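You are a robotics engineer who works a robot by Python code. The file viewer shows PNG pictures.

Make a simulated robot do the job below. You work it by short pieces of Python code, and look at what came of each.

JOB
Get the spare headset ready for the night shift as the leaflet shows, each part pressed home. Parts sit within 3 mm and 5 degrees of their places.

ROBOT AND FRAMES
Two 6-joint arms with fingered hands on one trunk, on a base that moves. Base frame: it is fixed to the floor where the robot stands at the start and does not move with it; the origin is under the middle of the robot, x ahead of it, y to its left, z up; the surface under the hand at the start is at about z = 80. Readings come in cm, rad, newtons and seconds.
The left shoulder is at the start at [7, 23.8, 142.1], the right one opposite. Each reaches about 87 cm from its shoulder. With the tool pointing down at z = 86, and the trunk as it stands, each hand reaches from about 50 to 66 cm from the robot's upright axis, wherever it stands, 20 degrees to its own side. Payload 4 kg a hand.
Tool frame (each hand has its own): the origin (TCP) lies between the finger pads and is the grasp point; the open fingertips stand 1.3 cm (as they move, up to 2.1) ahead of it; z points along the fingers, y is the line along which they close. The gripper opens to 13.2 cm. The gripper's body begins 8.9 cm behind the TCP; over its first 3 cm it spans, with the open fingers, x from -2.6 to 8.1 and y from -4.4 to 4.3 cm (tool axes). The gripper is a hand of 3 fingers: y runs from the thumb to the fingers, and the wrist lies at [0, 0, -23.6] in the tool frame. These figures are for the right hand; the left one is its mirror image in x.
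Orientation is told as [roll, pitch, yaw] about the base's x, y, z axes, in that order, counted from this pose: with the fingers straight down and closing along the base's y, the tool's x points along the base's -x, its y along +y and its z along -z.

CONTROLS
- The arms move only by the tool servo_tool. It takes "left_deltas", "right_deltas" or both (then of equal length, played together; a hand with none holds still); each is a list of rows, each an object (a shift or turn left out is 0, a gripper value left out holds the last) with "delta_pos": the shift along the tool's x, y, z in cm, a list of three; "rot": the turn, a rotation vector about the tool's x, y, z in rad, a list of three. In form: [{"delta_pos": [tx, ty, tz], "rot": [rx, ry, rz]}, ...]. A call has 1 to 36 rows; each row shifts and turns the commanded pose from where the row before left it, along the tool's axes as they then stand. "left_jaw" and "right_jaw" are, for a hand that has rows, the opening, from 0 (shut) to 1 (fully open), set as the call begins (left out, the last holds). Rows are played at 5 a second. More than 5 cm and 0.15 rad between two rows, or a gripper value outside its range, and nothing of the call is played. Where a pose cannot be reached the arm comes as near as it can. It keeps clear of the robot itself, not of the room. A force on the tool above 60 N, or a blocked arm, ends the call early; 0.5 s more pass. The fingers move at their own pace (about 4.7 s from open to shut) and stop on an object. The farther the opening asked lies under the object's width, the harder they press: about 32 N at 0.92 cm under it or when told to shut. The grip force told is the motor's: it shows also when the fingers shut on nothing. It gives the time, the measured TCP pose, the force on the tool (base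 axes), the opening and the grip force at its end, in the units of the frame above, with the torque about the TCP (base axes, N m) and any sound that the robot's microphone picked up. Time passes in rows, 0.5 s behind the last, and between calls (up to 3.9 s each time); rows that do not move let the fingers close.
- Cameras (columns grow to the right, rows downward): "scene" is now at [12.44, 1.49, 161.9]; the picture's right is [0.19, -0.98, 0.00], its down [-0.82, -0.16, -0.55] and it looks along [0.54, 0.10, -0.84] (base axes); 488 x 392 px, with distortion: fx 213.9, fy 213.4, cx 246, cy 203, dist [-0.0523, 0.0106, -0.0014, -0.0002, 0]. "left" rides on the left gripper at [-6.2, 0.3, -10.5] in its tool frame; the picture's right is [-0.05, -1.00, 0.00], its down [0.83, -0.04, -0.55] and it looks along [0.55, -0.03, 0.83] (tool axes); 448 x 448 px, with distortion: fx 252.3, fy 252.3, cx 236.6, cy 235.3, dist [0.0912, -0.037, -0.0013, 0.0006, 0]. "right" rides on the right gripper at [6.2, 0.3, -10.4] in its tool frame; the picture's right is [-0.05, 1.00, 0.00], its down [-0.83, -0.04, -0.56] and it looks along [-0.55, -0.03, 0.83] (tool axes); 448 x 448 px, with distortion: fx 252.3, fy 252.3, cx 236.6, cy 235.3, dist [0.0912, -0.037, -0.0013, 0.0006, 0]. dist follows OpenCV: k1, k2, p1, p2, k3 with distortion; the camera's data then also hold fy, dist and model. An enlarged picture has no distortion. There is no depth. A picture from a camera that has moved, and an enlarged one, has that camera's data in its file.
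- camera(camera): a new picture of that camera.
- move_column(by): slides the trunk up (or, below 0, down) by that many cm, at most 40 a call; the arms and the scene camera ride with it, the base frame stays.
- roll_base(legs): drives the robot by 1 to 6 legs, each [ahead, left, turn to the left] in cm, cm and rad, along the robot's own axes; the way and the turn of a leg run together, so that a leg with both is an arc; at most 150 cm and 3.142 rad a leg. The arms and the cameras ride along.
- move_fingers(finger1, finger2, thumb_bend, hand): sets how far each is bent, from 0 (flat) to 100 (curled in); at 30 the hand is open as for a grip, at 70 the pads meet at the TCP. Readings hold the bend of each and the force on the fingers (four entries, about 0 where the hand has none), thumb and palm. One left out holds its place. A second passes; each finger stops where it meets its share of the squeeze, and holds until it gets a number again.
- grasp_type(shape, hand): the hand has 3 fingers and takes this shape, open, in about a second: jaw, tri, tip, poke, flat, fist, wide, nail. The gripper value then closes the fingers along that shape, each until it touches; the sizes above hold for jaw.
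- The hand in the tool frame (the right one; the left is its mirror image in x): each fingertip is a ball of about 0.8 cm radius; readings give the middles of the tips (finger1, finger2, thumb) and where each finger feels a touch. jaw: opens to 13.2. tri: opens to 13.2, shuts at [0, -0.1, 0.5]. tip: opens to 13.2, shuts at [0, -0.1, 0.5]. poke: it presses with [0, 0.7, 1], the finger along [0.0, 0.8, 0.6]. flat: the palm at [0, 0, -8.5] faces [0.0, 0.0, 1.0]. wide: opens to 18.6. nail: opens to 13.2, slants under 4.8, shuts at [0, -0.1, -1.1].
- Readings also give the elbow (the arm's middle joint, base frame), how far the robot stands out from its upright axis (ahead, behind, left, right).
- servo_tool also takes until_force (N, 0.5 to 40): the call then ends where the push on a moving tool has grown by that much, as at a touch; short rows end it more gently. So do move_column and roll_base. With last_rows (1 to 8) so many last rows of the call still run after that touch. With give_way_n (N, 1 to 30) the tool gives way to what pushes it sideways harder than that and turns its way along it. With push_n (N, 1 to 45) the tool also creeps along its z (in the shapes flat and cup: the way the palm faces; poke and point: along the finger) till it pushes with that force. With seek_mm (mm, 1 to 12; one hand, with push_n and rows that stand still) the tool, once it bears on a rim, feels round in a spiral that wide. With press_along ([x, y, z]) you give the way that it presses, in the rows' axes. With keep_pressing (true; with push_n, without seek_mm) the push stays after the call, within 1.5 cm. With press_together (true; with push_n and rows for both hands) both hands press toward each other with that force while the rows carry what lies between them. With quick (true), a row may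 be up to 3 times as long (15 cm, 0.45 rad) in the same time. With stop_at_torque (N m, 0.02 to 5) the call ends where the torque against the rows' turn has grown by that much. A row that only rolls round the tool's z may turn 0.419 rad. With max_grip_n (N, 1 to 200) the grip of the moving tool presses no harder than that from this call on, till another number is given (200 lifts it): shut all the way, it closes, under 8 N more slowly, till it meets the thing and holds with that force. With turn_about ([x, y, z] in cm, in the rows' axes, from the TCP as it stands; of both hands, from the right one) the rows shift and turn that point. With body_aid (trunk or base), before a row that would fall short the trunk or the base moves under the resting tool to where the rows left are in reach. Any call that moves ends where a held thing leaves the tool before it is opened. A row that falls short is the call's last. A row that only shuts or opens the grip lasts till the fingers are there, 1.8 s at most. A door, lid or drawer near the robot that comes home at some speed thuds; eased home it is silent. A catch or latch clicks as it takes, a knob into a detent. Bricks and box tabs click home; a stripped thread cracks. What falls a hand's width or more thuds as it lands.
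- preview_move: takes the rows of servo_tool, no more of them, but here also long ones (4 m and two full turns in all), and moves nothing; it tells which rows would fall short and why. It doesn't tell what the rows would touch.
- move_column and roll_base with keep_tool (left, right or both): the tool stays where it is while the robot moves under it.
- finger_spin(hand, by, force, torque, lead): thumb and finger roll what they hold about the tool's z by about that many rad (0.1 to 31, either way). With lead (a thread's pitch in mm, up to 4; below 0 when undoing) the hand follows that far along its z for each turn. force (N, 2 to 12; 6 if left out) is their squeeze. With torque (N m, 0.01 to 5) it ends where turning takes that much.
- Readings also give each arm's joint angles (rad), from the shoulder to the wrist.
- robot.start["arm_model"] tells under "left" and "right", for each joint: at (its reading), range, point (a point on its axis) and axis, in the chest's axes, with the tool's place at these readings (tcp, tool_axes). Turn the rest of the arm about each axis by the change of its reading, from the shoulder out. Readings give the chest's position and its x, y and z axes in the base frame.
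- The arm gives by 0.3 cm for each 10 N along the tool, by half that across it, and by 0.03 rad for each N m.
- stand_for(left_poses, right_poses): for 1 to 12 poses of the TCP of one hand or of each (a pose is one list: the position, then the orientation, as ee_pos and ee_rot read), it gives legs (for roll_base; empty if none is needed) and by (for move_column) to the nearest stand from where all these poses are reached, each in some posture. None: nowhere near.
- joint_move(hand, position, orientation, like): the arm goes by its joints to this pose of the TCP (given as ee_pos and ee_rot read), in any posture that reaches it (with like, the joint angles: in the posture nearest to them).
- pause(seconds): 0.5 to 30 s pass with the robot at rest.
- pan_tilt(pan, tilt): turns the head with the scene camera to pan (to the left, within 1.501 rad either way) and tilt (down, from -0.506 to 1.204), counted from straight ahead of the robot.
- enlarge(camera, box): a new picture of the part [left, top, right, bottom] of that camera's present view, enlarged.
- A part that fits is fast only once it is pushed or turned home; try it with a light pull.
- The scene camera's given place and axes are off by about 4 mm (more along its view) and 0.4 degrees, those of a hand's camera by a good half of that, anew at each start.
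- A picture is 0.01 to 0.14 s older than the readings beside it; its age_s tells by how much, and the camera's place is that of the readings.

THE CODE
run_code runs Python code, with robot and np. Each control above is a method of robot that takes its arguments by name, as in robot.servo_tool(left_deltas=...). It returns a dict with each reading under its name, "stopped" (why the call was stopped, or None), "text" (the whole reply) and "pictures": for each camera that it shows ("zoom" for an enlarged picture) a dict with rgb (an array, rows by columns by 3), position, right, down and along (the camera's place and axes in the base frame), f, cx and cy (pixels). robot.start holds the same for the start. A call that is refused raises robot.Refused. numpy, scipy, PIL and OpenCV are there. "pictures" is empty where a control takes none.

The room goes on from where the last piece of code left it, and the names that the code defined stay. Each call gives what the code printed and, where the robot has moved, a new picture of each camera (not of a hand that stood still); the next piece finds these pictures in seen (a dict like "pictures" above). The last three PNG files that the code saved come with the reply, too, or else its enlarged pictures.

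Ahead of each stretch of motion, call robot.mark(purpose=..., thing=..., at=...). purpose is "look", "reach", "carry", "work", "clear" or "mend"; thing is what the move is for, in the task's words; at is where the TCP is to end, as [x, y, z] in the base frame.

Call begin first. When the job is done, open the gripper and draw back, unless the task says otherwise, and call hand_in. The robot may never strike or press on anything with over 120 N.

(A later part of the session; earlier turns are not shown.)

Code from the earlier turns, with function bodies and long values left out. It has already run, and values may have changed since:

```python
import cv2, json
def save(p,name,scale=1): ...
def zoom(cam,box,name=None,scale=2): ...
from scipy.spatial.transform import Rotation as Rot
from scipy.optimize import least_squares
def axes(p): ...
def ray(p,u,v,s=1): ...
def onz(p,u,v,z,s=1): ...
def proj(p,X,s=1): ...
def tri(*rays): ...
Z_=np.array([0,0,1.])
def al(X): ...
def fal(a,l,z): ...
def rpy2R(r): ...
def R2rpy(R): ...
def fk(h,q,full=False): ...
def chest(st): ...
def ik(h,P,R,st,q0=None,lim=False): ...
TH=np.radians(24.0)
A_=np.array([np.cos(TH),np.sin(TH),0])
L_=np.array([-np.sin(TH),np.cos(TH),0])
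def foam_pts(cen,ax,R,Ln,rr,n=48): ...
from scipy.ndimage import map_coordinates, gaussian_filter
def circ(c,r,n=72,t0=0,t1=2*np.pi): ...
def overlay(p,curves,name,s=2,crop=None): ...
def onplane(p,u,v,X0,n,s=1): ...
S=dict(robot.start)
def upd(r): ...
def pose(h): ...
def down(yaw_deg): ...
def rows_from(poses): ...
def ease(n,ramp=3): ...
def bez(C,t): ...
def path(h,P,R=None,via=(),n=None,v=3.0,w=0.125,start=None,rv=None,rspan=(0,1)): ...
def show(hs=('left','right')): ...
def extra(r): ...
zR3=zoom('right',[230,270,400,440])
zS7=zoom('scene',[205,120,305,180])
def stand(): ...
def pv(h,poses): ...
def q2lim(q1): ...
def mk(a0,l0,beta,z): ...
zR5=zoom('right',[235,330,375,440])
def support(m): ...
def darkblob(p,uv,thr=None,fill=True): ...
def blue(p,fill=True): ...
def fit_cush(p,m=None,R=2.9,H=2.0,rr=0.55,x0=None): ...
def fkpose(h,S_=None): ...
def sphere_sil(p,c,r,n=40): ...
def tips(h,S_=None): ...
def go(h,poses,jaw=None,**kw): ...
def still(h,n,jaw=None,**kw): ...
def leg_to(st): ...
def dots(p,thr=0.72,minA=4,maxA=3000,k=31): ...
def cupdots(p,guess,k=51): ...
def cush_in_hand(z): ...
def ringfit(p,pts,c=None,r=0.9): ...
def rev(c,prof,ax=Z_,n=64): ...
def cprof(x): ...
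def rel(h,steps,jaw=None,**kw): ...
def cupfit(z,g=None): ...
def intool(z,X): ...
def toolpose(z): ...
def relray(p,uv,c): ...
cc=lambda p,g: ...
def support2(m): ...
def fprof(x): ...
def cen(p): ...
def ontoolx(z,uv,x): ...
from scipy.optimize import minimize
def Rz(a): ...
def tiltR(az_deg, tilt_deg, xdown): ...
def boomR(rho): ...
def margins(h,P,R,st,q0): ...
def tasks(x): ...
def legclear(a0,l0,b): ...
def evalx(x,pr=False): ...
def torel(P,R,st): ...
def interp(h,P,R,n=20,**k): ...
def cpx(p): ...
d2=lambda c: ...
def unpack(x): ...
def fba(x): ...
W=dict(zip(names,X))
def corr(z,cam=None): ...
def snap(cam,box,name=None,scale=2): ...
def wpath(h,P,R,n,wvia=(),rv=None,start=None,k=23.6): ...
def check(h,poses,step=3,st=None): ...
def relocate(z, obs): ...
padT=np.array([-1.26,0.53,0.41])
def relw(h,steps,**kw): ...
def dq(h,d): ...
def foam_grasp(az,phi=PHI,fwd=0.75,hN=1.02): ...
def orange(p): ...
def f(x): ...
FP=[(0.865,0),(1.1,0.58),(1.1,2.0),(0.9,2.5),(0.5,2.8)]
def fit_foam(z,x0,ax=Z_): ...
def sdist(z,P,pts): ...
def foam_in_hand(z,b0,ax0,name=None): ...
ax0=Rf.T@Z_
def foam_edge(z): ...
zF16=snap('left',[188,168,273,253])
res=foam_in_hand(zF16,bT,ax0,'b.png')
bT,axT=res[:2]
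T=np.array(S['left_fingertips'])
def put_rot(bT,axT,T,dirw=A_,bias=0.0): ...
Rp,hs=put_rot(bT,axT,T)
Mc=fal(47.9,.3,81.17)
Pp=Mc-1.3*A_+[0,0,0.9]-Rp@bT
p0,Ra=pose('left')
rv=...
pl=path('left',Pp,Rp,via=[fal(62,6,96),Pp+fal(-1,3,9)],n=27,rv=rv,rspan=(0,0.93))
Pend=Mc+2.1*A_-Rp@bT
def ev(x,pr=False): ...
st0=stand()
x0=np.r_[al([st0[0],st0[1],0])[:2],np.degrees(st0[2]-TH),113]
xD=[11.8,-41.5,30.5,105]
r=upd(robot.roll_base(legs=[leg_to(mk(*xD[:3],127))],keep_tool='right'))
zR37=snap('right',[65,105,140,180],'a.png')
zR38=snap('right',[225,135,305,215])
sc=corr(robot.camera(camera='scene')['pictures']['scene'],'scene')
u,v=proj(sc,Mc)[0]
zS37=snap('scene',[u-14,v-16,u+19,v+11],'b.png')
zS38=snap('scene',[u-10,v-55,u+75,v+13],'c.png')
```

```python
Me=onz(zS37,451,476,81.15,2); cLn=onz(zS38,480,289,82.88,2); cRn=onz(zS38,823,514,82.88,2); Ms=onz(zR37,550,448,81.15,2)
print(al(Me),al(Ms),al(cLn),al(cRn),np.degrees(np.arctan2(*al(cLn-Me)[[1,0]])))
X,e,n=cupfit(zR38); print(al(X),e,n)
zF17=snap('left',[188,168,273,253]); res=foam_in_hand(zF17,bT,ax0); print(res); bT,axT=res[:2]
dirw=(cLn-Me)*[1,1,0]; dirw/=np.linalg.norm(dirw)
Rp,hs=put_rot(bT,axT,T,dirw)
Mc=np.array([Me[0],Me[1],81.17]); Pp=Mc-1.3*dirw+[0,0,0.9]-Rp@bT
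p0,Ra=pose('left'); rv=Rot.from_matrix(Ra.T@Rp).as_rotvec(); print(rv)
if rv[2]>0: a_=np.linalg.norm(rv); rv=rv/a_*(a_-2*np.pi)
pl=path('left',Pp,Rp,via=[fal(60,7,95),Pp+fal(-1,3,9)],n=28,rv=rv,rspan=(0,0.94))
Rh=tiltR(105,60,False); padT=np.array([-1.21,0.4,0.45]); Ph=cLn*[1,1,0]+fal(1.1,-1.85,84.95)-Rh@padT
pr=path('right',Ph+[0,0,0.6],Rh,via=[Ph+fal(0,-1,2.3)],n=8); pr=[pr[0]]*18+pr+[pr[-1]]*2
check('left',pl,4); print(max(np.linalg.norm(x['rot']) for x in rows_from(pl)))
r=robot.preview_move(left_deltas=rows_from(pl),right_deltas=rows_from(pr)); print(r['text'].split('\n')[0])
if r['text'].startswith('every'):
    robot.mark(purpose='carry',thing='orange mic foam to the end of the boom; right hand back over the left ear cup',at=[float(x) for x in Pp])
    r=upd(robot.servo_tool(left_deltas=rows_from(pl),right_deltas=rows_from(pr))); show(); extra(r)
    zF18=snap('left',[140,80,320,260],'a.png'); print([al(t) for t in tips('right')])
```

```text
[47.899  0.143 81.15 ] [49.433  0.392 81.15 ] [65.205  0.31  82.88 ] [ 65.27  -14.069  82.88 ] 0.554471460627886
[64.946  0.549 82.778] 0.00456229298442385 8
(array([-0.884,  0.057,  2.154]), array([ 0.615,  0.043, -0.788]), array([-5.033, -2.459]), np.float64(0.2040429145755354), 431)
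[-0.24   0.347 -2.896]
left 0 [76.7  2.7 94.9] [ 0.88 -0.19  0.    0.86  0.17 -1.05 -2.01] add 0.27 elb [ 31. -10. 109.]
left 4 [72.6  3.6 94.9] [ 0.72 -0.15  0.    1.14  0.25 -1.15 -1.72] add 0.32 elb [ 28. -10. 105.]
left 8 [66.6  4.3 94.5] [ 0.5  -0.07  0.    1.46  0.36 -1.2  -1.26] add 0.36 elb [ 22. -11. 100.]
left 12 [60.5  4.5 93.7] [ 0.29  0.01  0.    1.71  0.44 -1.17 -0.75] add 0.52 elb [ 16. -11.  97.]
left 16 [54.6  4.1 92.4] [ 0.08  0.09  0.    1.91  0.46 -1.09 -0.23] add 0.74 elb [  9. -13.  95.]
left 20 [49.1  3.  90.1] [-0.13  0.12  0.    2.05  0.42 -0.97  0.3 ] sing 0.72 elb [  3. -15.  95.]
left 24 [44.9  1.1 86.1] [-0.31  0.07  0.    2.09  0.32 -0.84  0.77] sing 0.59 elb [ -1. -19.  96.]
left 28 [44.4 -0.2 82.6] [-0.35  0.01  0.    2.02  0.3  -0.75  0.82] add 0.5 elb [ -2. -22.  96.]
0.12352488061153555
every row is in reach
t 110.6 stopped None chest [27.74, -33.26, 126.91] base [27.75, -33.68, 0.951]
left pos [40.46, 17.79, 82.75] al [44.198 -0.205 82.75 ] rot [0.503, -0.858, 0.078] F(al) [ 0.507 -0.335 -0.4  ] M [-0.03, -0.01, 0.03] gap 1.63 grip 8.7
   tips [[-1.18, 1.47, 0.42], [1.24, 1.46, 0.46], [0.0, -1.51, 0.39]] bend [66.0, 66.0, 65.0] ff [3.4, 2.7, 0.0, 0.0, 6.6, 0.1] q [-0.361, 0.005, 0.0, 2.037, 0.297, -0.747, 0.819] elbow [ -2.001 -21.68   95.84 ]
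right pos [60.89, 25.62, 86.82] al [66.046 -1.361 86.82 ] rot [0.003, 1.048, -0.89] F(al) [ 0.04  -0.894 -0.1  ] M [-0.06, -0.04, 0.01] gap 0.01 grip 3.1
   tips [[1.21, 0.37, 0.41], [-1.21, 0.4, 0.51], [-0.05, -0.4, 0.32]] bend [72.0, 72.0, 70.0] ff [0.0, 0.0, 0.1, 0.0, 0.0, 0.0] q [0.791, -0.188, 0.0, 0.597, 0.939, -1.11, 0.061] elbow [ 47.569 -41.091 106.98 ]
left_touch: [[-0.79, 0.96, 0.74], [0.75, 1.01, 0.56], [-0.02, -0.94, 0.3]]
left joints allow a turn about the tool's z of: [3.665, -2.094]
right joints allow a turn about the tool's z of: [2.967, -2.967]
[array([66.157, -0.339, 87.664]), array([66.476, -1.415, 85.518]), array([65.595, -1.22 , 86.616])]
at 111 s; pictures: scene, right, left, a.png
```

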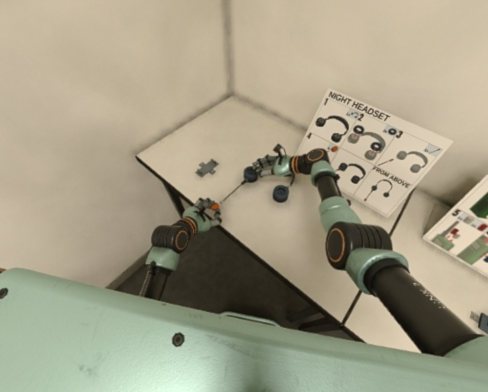

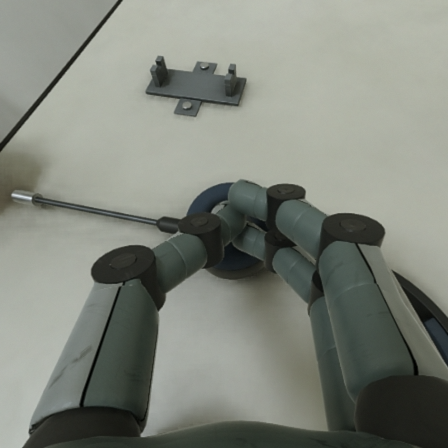

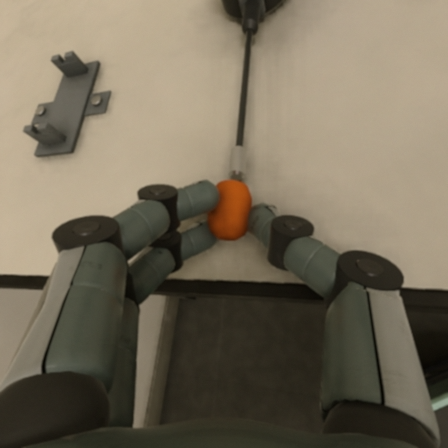

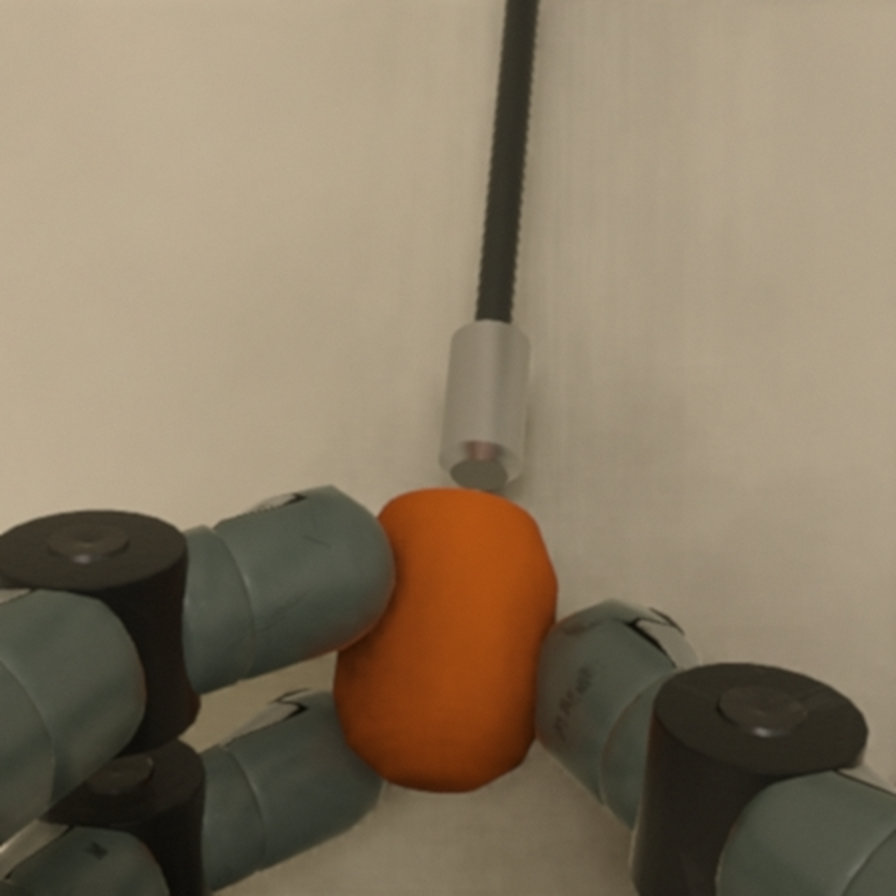

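```python
p,R=pose('right')
robot.mark(purpose='work',thing='hold the headset down by its left ear cup',at=[float(x) for x in Ph])
r=go('right',path('right',p+fal(-.15,0,-0.85),R,via=[p+fal(-.15,0,0)],n=4),until_force=3); print(r['stopped'],S['right_wrist_force'])
dn=[float(x) for x in pose('right')[1].T@(-Z_)]
r=still('right',7,push_n=16,press_along=dn,keep_pressing=True); show(['right']); extra(r)
print([al(t) for t in tips('right')])
zF19=snap('left',[180,135,290,245],'a.png'); zL26=snap('left',[205,0,290,85]); zL27=snap('left',[10,40,140,170]); zR39=snap('right',[0,160,75,235],'b.png'); zS39=snap('scene',[203,190,236,217],'c.png')
res=foam_in_hand(zF19,bT,ax0); print(res)
```

```text
stopped in row 4 (right hand): the force on the tool changed by as much as was asked; the commanded pose now lies on the row's line, as far along as the tool got [-0.6, 0.4, 2.0]
t 113.8 stopped None chest [27.5, -33.42, 126.97] base [27.75, -33.68, 0.951]
right pos [60.78, 25.68, 86.22] al [65.97  -1.262 86.22 ] rot [0.017, 1.062, -0.878] F(al) [-0.852  2.021 15.3  ] M [0.1, 0.07, 0.02] gap 0.01 grip 3.2
   tips [[1.21, 0.37, 0.41], [-1.17, 0.35, 0.27], [-0.05, -0.4, 0.32]] bend [72.0, 72.0, 70.0] ff [0.0, 17.7, 0.0, 0.0, 0.0, 0.0] q [0.819, -0.185, 0.0, 0.518, 0.981, -1.077, 0.002] elbow [ 48.335 -40.994 107.74 ]
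left_mean force: [-0.05, -0.08, -0.03]
left_touch: [[-0.8, 1.04, 0.69], [0.73, 0.99, 0.5], [0.04, -0.92, 0.31]]
right_mean force: [-0.02, 1.08, 12.82]
right_still pressing with: 16
right_touch: [-, [-1.49, 0.11, 1.07], -]
right joints allow a turn about the tool's z of: [2.967, -2.967]
[array([66.078, -0.253, 87.08 ]), array([66.403, -1.492, 85.07 ]), array([65.52 , -1.117, 86.017])]
(array([-0.918,  0.035,  2.149]), array([ 0.641,  0.065, -0.765]), array([-3.02 , -3.763]), np.float64(1.2926147076758534), 358)
at 114 s; pictures: scene, right, a.png, b.png, c.png
```

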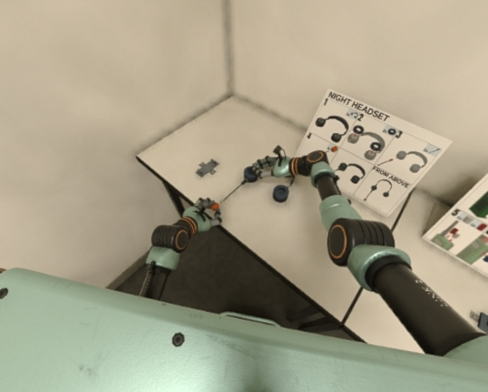

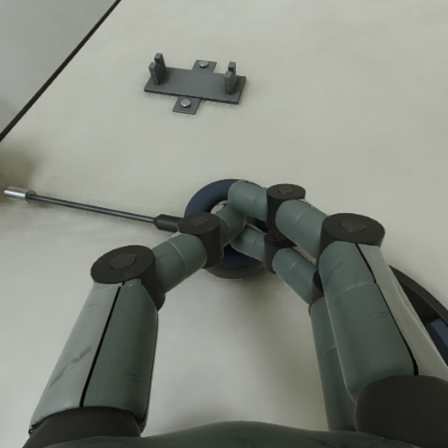

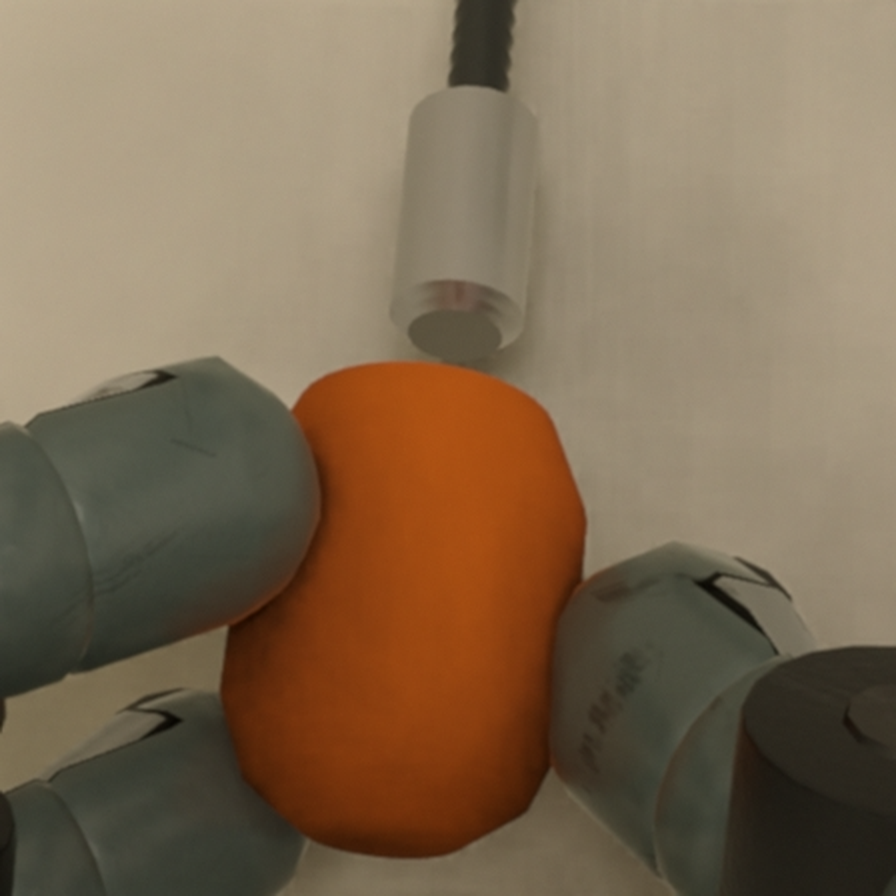

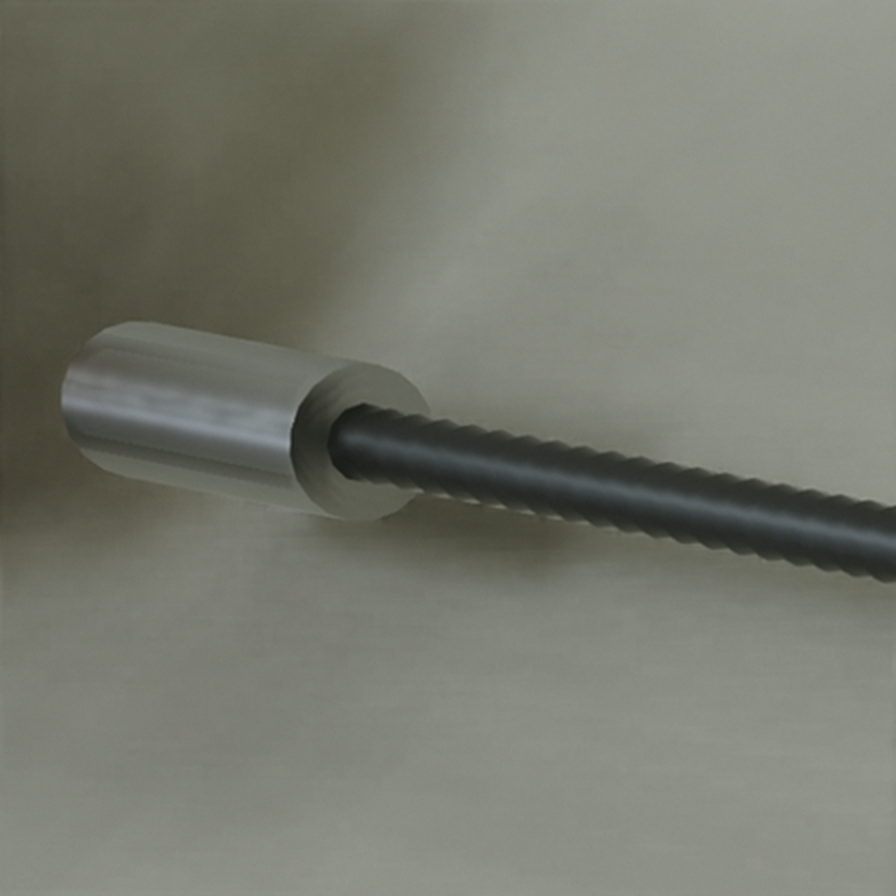

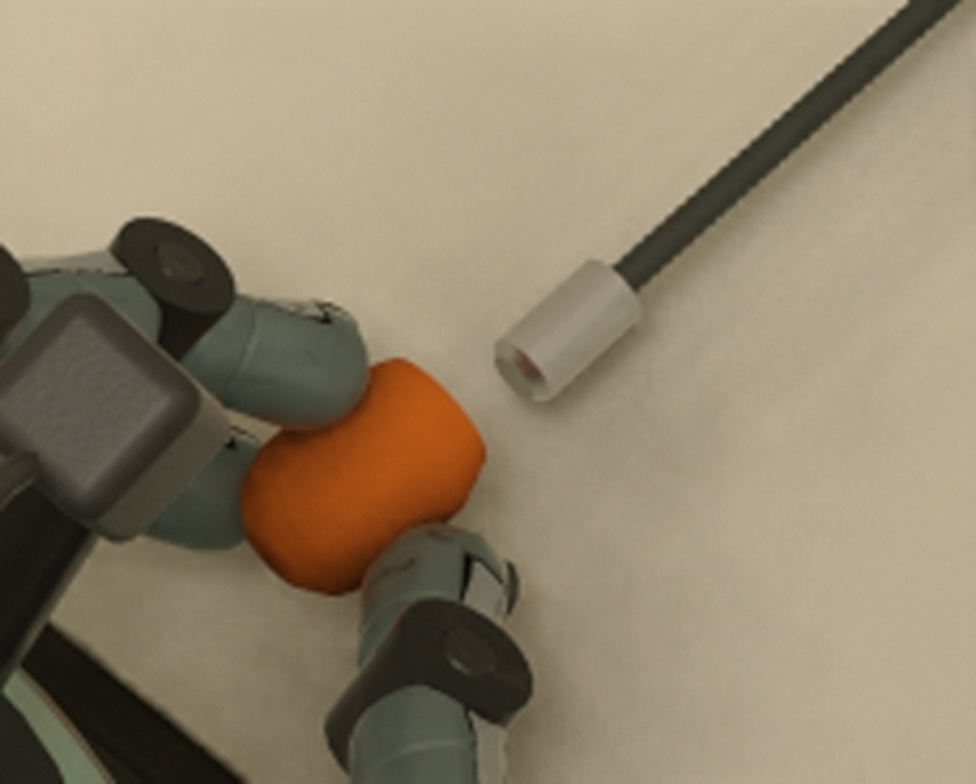

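```python
def foam_in_hand(z,b0,axi,name=None):
    pts,m=foam_edge(z); p,R=toolpose(z); u=np.cross(ax0,[0,1,0]); u/=np.linalg.norm(u); v=np.cross(ax0,u)
    def mk_(x): ax=ax0+x[3]*u+x[4]*v; ax/=np.linalg.norm(ax); return x[:3]-1.4*ax,ax
    def f(x,P): b,ax=mk_(x); return np.r_[sdist(z,rev(p+R@b,FP,R@ax),P),x[3:]*2]
    x=np.r_[b0+1.4*axi,axi@u,axi@v]; P=pts
    for thr in (2,.8,.5):
        x=least_squares(f,x,args=(P,),loss='cauchy',f_scale=.5).x; P=pts[np.abs(f(x,pts)[:-2])<thr]
    s=least_squares(f,x,args=(P,)); b,ax=mk_(s.x)
    if name:
        z2=dict(z); im=z['rgb'].copy(); im[P[:,1].round().astype(int),P[:,0].round().astype(int)]=(0,255,0); z2['rgb']=im; overlay(z2,[rev(p+R@b,FP,R@ax)],name)
    return b,ax,np.degrees(s.x[3:]),np.sqrt(np.mean(s.fun**2)),len(P)
zF20=snap('left',[188,168,273,253])
for z in (zF19,zF20): res=foam_in_hand(z,bT,axT,'a.png'); print(res)
bT,axT=res[:2]
def align_scene(zs,zl,name=None):
    # shift the scene camera so that it agrees with the hand camera on the foam
    p,R=toolpose(zl); P=rev(p+R@bT,FP,R@axT); pts,_=foam_edge(zs); M=axes(zs)
    def mkz(x): z=dict(zs); z['position']=zs['position']+M[:,:2]@x; return z
    s=least_squares(lambda x:sdist(mkz(x),P,pts),[0,0],loss='soft_l1'); s=least_squares(lambda x:sdist(mkz(x),P,pts),s.x,loss='cauchy',f_scale=.4)
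    if name: overlay(mkz(s.x),[P],name)
    return mkz(s.x),s.x
zs,sh=align_scene(zS39,zF19,'b.png'); print(sh)
Me,e=tri(ray(zF19,454,336,2),ray(zs,519,379,2)); p,R=toolpose(zF19); mouth=p+R@bT
print('mic',al(Me),e,'mouth',al(mouth),'offset',al(Me-mouth),'foam dir',al(-R@axT))
MP=[(0.33,0),(0.5,0.18),(0.5,1.8)]
overlay(zF19,[rev(Me,MP,dirw,n=24),np.array([Me+t*dirw for t in np.arange(0,5,.2)])],'c.png')
```

```text
(array([-0.921,  0.041,  2.14 ]), array([ 0.636,  0.061, -0.769]), array([-3.401, -3.527]), np.float64(0.18469809460654757), 306)
(array([-0.922,  0.041,  2.138]), array([ 0.636,  0.061, -0.769]), array([-3.423, -3.523]), np.float64(0.2353653704094366), 405)
[-0.061 -0.108]
mic [48.037  0.41  80.948] [0.01, 0.01] mouth [46.441  0.053 82.385] offset [ 1.596  0.357 -1.437] foam dir [ 1.    -0.018  0.02 ]
at 114 s; pictures: a.png, b.png, c.png
```

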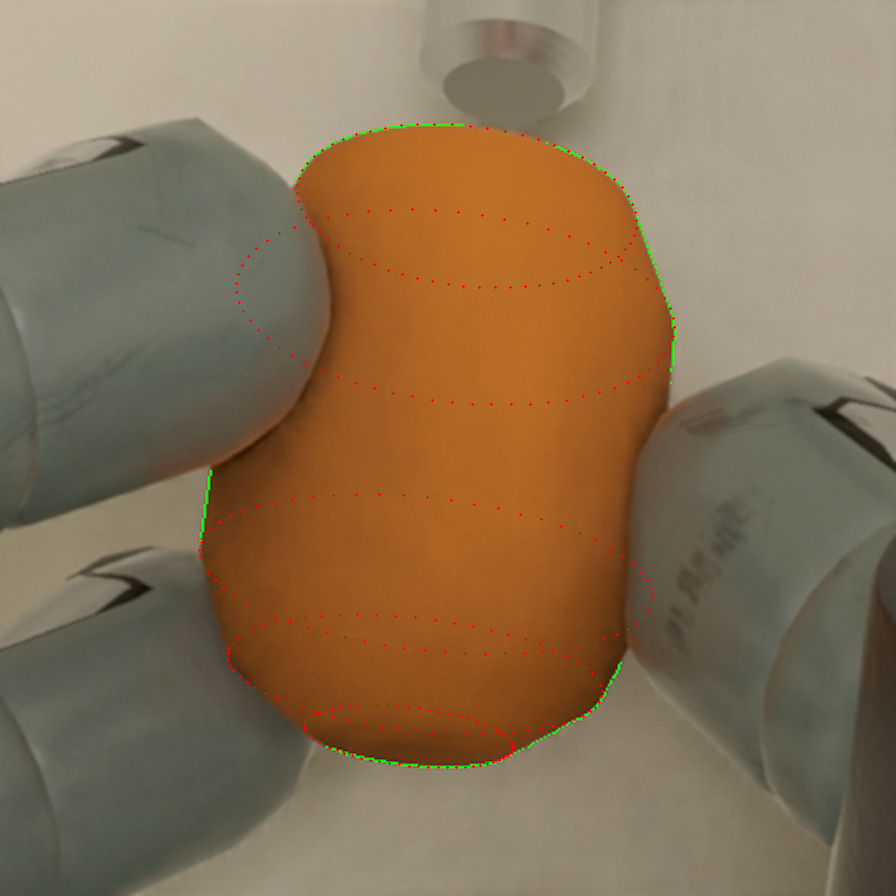

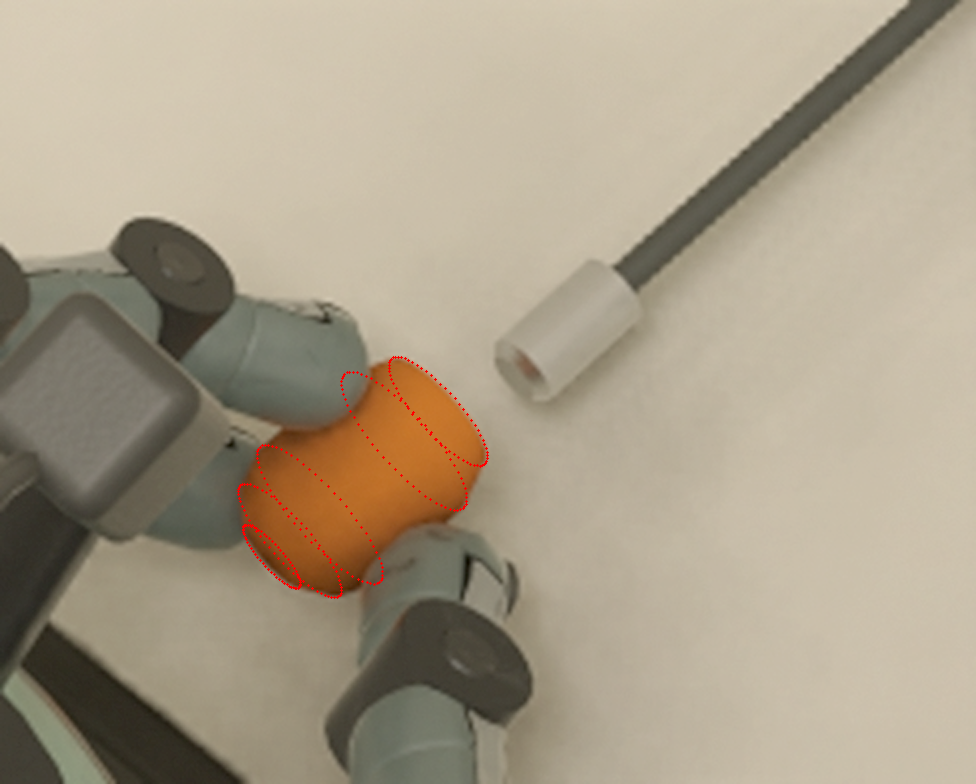

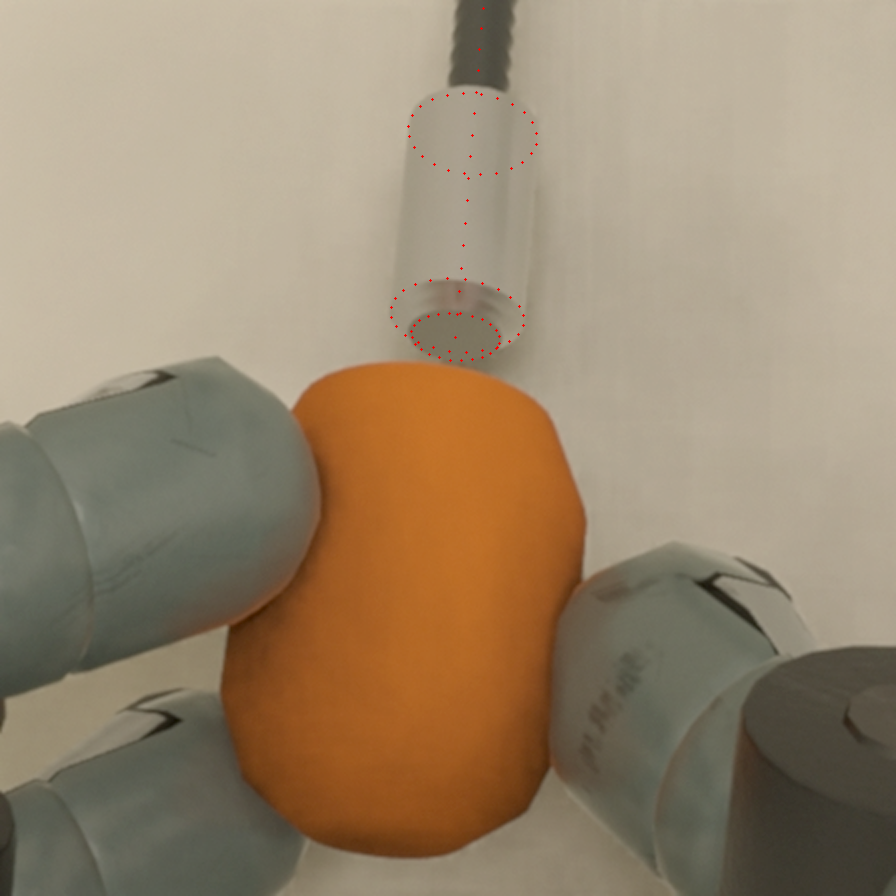

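```python
Ms,e=tri(ray(zF19,473,128,2),ray(zR39,361,441,2)); print(al(Ms),e)
Me=onz(zF19,454,336,81.13,2); off=Me-mouth; print(al(off))
dw=dirw+[0,0,-0.017]; dw/=np.linalg.norm(dw)
T=np.array([[-1.2,1.47,0.45],[1.23,1.47,0.46],[0.02,-1.58,0.34]])
Rp,hs=put_rot(bT,axT,T,dw); print(hs)
p,R=pose('left'); Rt=toolpose(zF19)[1]; Rn=Rp@Rt.T@R
tgt=p+R@bT+off-0.35*dirw+[0,0,0.15]-0.05*L_-Rn@bT
robot.mark(purpose='carry',thing='orange mic foam: mouth in line with the mic',at=[float(x) for x in tgt])
r=go('left',path('left',tgt,Rn,via=[tgt-0.7*dirw+[0,0,.2]],n=6),until_force=2.5); show(); extra(r)
zF21=snap('left',[180,135,290,245],'a.png'); zR40=snap('right',[0,160,75,235],'b.png'); zS40=snap('scene',[203,190,236,217],'c.png')
print(foam_in_hand(zF21,bT,axT))
```

```text
[49.711  0.42  81.224] [0.085, 0.085]
[ 1.487  0.302 -1.255]
[ 1.655 -0.157 -0.157]
t 116.3 stopped stopped in row 6 (left hand): the force on the tool changed by as much as was asked; the commanded pose now lies on the row's line, as far along as the tool got chest [27.52, -33.47, 126.97] base [27.75, -33.68, 0.951]
left pos [41.56, 18.23, 81.63] al [45.382 -0.25  81.63 ] rot [0.486, -0.826, 0.116] F(al) [-0.051  0.132  1.1  ] M [0.0, -0.02, 0.01] gap 1.65 grip 11.6
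   tips [[-1.18, 1.47, 0.42], [1.24, 1.46, 0.46], [0.02, -1.55, 0.29]] bend [66.0, 66.0, 65.0] ff [3.9, 4.9, 0.1, 0.0, 10.2, 0.0] q [-0.312, -0.052, 0.0, 1.988, 0.213, -0.777, 0.834] elbow [  0.589 -22.845  95.46 ]
right pos [60.79, 25.72, 86.21] al [65.996 -1.229 86.21 ] rot [0.017, 1.062, -0.878] F(al) [-1.442  0.204 16.4  ] M [0.06, 0.01, -0.01] gap 0.01 grip 3.3
   tips [[1.21, 0.37, 0.41], [-1.17, 0.35, 0.27], [-0.03, -0.52, 0.21]] bend [72.0, 72.0, 70.0] ff [0.0, 17.8, 0.0, 0.0, 0.0, 0.0] q [0.826, -0.185, 0.0, 0.504, 0.984, -1.073, -0.005] elbow [ 48.508 -40.95  107.82 ]
left_touch: [[-0.85, 0.97, 0.74], [0.79, 0.98, 0.42], [0.08, -0.93, 0.34]]
right_still pressing with: 16
right_touch: [-, [-1.49, 0.13, 1.1], -]
left joints allow a turn about the tool's z of: [3.84, -2.094]
stopped in row 6 (left hand): the force on the tool changed by as much as was asked; the commanded pose now lies on the row's line, as far along as the tool got
(array([-0.893,  0.053,  2.115]), array([ 0.602,  0.067, -0.796]), array([-5.911, -3.856]), np.float64(0.17458453116773234), 150)
at 116 s; pictures: scene, left, a.png, b.png, c.png
```

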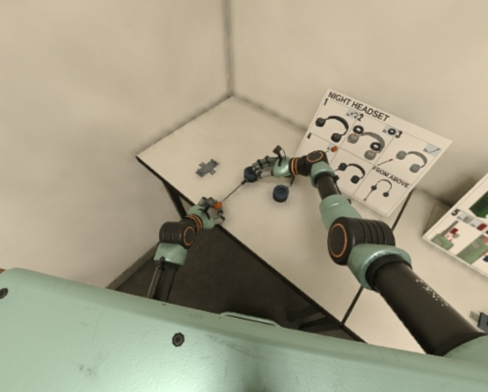

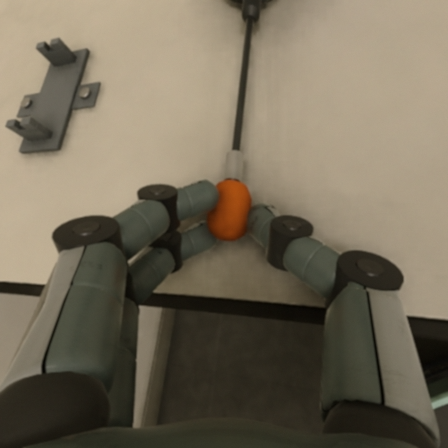

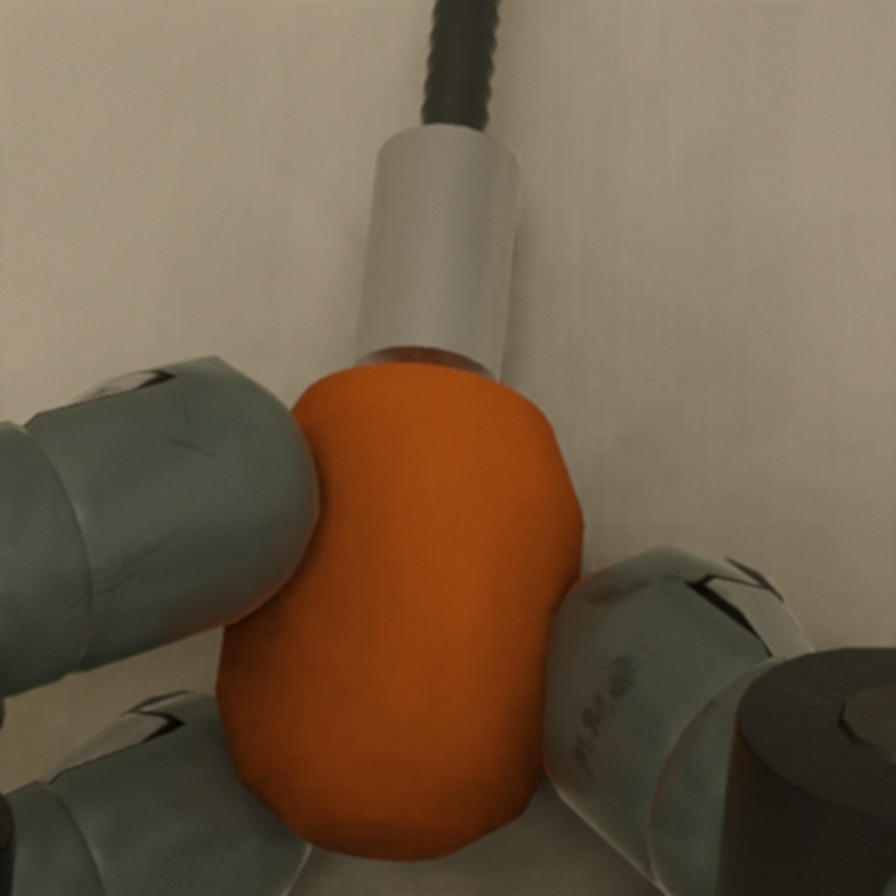

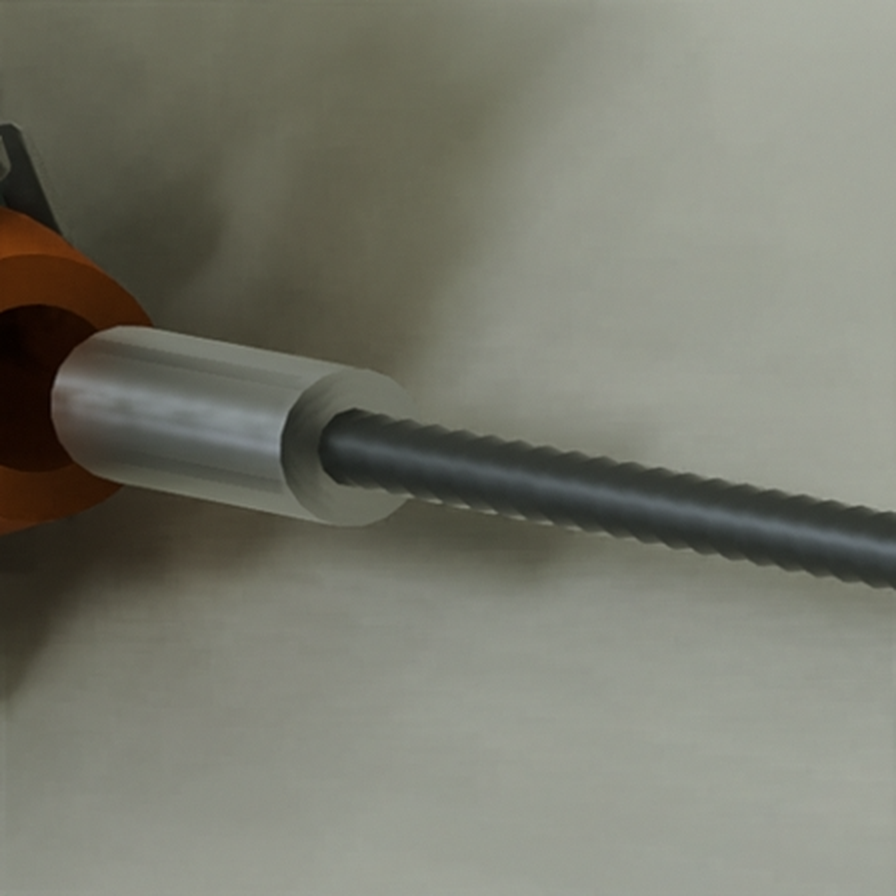

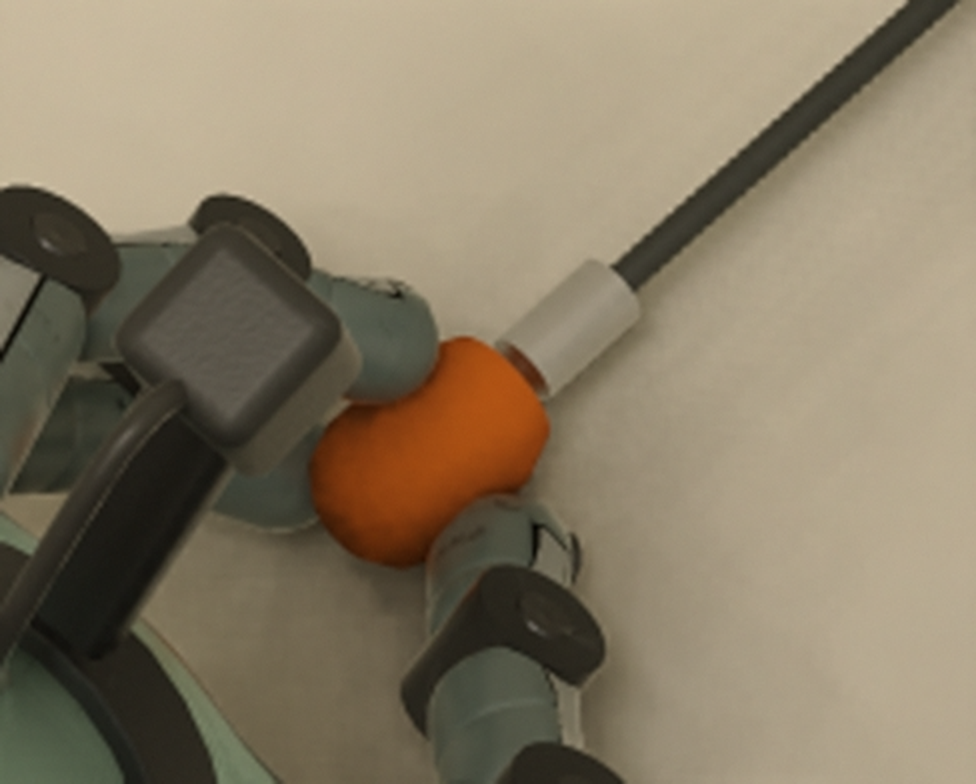

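```python
zF22=snap('left',[188,168,273,253]); res=foam_in_hand(zF22,bT,axT); print(res); bT,axT=res[:2]
p,R=toolpose(zF21); mouth=p+R@bT; print('mouth',al(mouth),'dir',al(-R@axT),proj(zF21,mouth,2))
Mo,e1=tri(ray(zF21,*proj(zF21,mouth,2)[0],2),ray(zR40,37,388,2)); Ms,e2=tri(ray(zF21,448,167,2),ray(zR40,349,447,2)); print(al(Mo),e1,al(Ms),e2,'offset to mic end',al(Ms-1.8*dirw-Mo))
print([al(t) for t in tips('left')],'bracket',al(p+R@[5.6,-1.2,-10]),'palm',al(p+R@[2.6,-4.4,-8.9]))
# leaflet's plan view, rectified
z=corr(zR3,'right'); n=np.cross(W['k3']-W['k0'],tri(ray(z,198,646,2),ray(corr(zS7,'scene'),1776-896,233,2))[0]-W['k3']); n/=np.linalg.norm(n)
g=lambda uv: onplane(z,*uv,W['k3'],n,2); sc_=14.36/np.linalg.norm(g((386,352))-g((259,390)))
z=corr(zR5,'right'); c=g((567,674)); print([round(sc_*np.linalg.norm(g(uv)-c),2) for uv in [(549,616),(538,573),(484,416),(470,369)]])
```

```text
(array([-0.889,  0.051,  2.131]), array([ 0.607,  0.069, -0.792]), array([-5.573, -4.009]), np.float64(0.15877355221839112), 217)
mouth [47.669  0.217 81.16 ] dir [ 0.999  0.014 -0.052] [[423.963 432.996]]
[47.6    0.275 81.348] [0.12, 0.12] [49.686  0.369 81.205] [0.114, 0.114] offset to mic end [ 0.286  0.076 -0.143]
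[array([46.37 ,  1.008, 82.711]), array([44.836,  1.498, 80.905]), array([45.688, -1.64 , 80.951])] bracket [34.343 -2.75  83.271] palm [37.334 -6.101 83.796]
[np.float64(3.28), np.float64(5.75), np.float64(15.36), np.float64(18.36)]
at 116 s; pictures: 290_zoom.png
```

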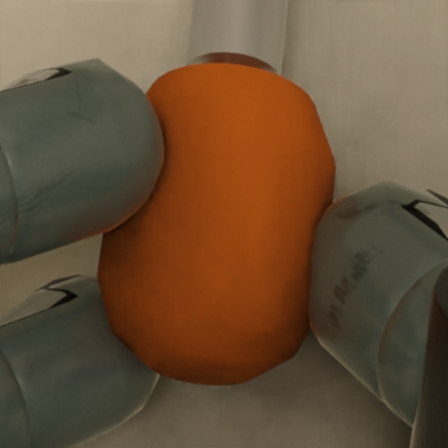

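```python
p,R=pose('left')
robot.mark(purpose='work',thing='push the foam home over the mic',at=[float(x) for x in p+2.15*dirw])
rot=[float(x) for x in R.T@(-L_*0.008)]
rows=[{'delta_pos':[float(x) for x in R.T@(0.15*dirw+[0,0,0.02*(i<2)])],'rot':rot if i<2 else [0,0,0]} for i in range(17)]
r=upd(robot.servo_tool(left_deltas=rows,until_force=7)); show(); extra(r)
zF23=snap('left',[180,135,290,245],'a.png'); zR41=snap('right',[0,160,75,235],'b.png'); zS41=snap('scene',[203,190,236,217],'c.png')
```

```text
t 120.2 stopped stopped in row 17 (left hand): the force on the tool changed by as much as was asked; the commanded pose now lies on the row's line, as far along as the tool got chest [27.53, -33.36, 127.02] base [27.76, -33.67, 0.951]
left pos [43.34, 19.24, 81.73] al [47.419 -0.051 81.73 ] rot [0.49, -0.836, 0.115] F(al) [-0.457 -0.782 -1.9  ] M [-0.02, -0.05, -0.01] gap 1.5 grip 13.0
   tips [[-1.21, 1.35, 0.41], [1.24, 1.46, 0.46], [0.02, -1.47, 0.43]] bend [67.0, 66.0, 66.0] ff [3.3, 6.6, 0.0, 0.0, 13.7, 0.0] q [-0.262, -0.087, 0.0, 1.941, 0.199, -0.771, 0.817] elbow [  2.148 -22.663  95.68 ]
right pos [60.94, 25.67, 86.18] al [66.112 -1.336 86.18 ] rot [0.024, 1.06, -0.874] F(al) [ 1.533 -0.245 15.4  ] M [0.07, 0.02, -0.01] gap 0.01 grip 3.1
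   tips [[1.21, 0.37, 0.41], [-1.12, 0.33, 0.29], [-0.03, -0.52, 0.21]] bend [72.0, 72.0, 70.0] ff [0.1, 17.1, 0.1, 0.0, 0.1, 0.0] q [0.824, -0.185, 0.0, 0.511, 0.981, -1.073, -0.002] elbow [ 48.48  -41.037 108.1  ]
left_touch: [[-0.8, 0.99, 0.52], [0.83, 1.08, 0.41], [0.06, -0.98, 0.58]]
right_still pressing with: 16
right_touch: [-, [-1.56, 0.2, 1.16], -]
left joints allow a turn about the tool's z of: [3.665, -2.094]
stopped in row 17 (left hand): the force on the tool changed by as much as was asked; the commanded pose now lies on the row's line, as far along as the tool got
at 120 s; pictures: scene, left, a.png, b.png, c.png
```

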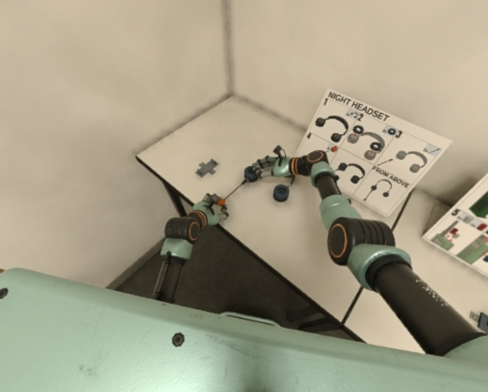

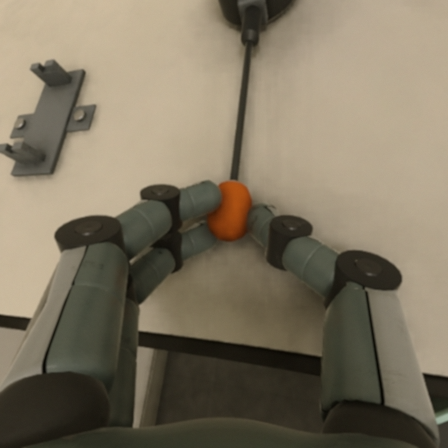

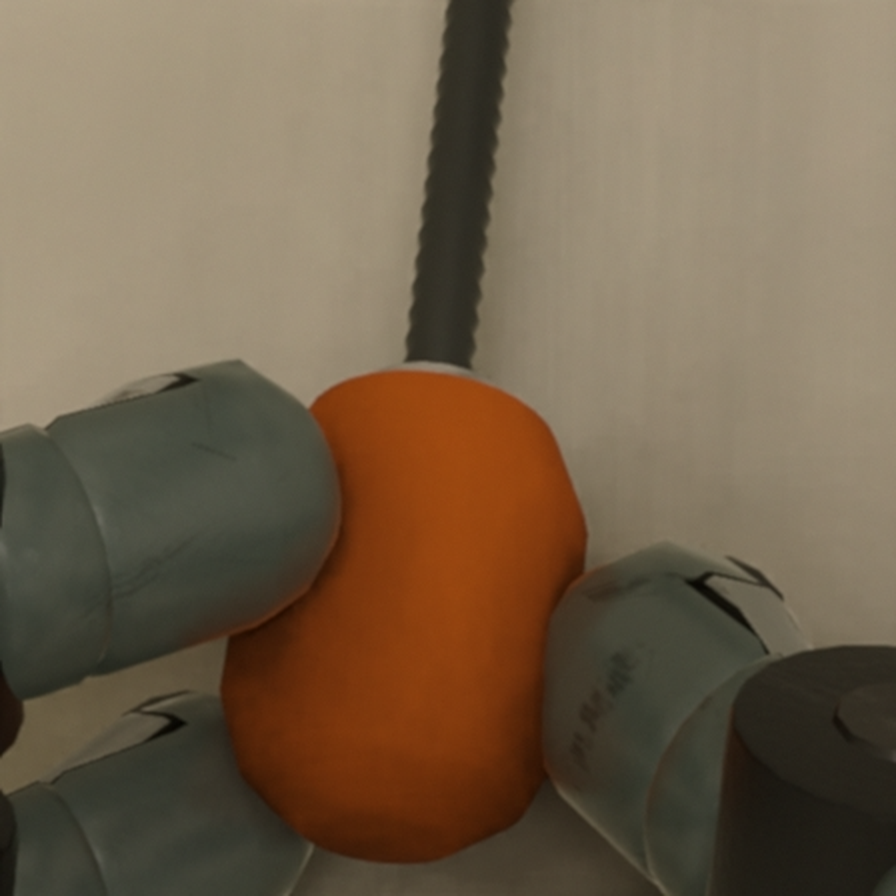

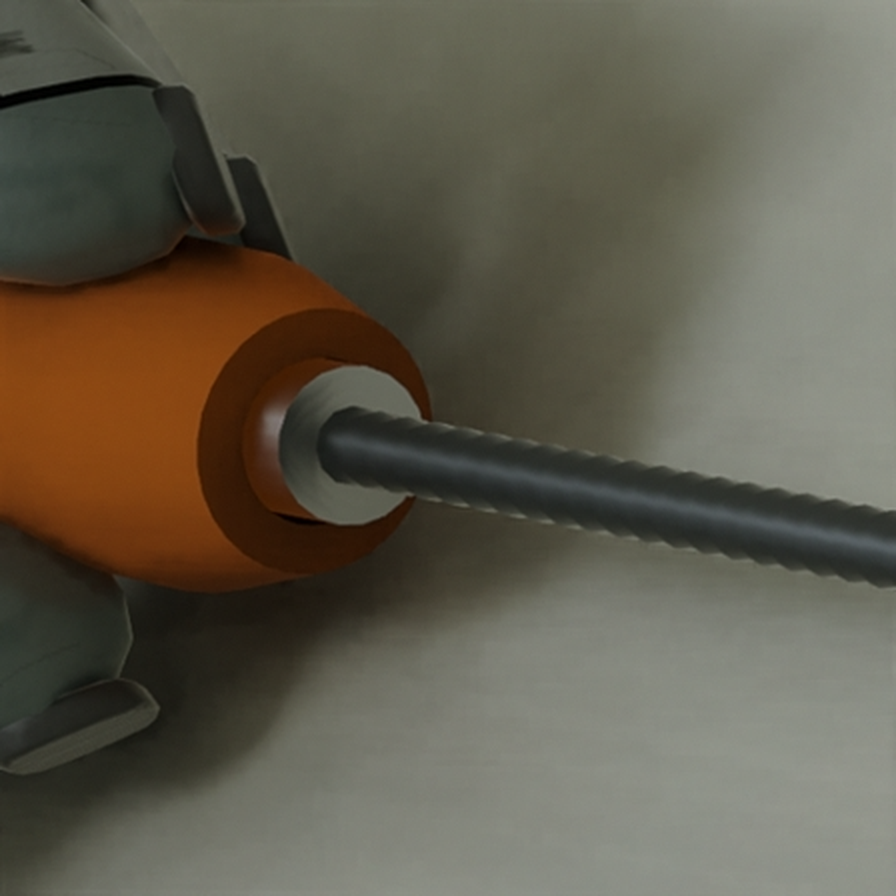

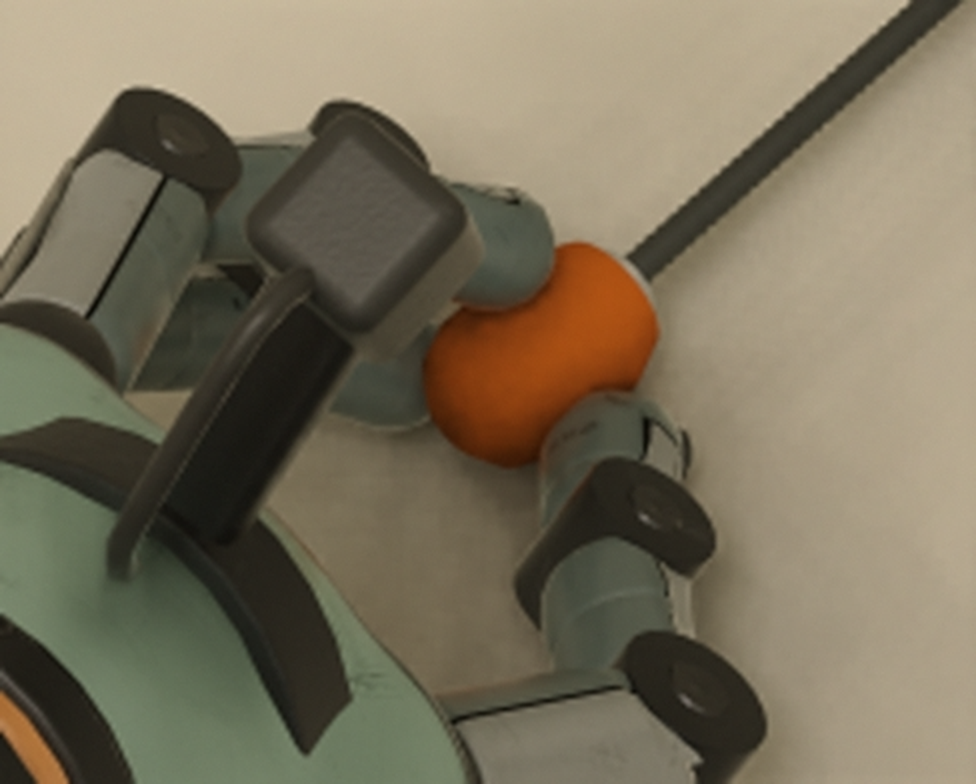

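```python
zF24=snap('left',[188,168,273,253],'a.png')
def foam_edge(z):
    m=orange(z); a=gaussian_filter(z['rgb'].astype(float),(.5,.5,0))
    cs=max(cv2.findContours(m.astype(np.uint8),cv2.RETR_EXTERNAL,cv2.CHAIN_APPROX_NONE)[0],key=len)[:,0].astype(float)
    t=np.roll(cs,-4,0)-np.roll(cs,4,0); n=np.c_[t[:,1],-t[:,0]]; n/=np.linalg.norm(n,axis=1)[:,None]+1e-9
    if ((cs-cs.mean(0))*n).sum()<0: n=-n
    ss=np.linspace(-5,5,61); ch=a[...,1]+a[...,2]; G=np.array([map_coordinates(ch,[(cs+s_*n)[:,1],(cs+s_*n)[:,0]],order=1,mode='nearest') for s_ in ss]).T
    ok=G[:,-1]>G[:,0]+25
    off=ss[np.argmax(G>(G[:,:1]+G[:,-1:])/2,axis=1)]
    return (cs+off[:,None]*n)[ok],m
for z in (zF20,zF22): print(foam_in_hand(z,bT,axT))
for z in (zF23,zF24):
    a1=Rot.from_rotvec([0,.12,0]).apply(axT); res=foam_in_hand(z,bT+1.4*(axT-a1),a1,'b.png'); print(res)
b2,ax2=res[:2]; p,R=toolpose(zF24); print('mouth',al(p+R@b2),'dir',al(-R@ax2))
r=upd(robot.pause(seconds=0.5)); print(al(S['left_wrist_force']),S['left_moment']); extra(r)
```

```text
(array([-0.919,  0.04 ,  2.145]), array([ 0.638,  0.062, -0.768]), array([-3.293, -3.584]), np.float64(0.2238953419388409), 491)
(array([-0.894,  0.052,  2.13 ]), array([ 0.618,  0.069, -0.783]), array([-4.739, -3.999]), np.float64(0.25052583117437993), 422)
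(array([-0.731,  0.007,  2.277]), array([ 0.558,  0.082, -0.826]), array([-9.022, -4.756]), np.float64(0.22625413433387542), 359)
(array([-0.735,  0.007,  2.269]), array([ 0.557,  0.082, -0.827]), array([-9.123, -4.755]), np.float64(0.22456120068042912), 468)
mouth [49.684  0.194 80.978] dir [ 0.995  0.018 -0.1  ]
[ 0.742  1.421 -3.   ] [-0.05, -0.03, -0.01]
left_mean force: [0.31, 0.17, -2.77]
left_touch: [[-0.85, 0.92, 0.56], [0.8, 0.91, 0.39], [0.07, -1.03, 0.5]]
right_mean force: [1.99, 0.83, 16.17]
right_still pressing with: 16
right_touch: [-, [-1.55, 0.1, 1.09], -]
at 121 s; pictures: scene, a.png, b.png
```

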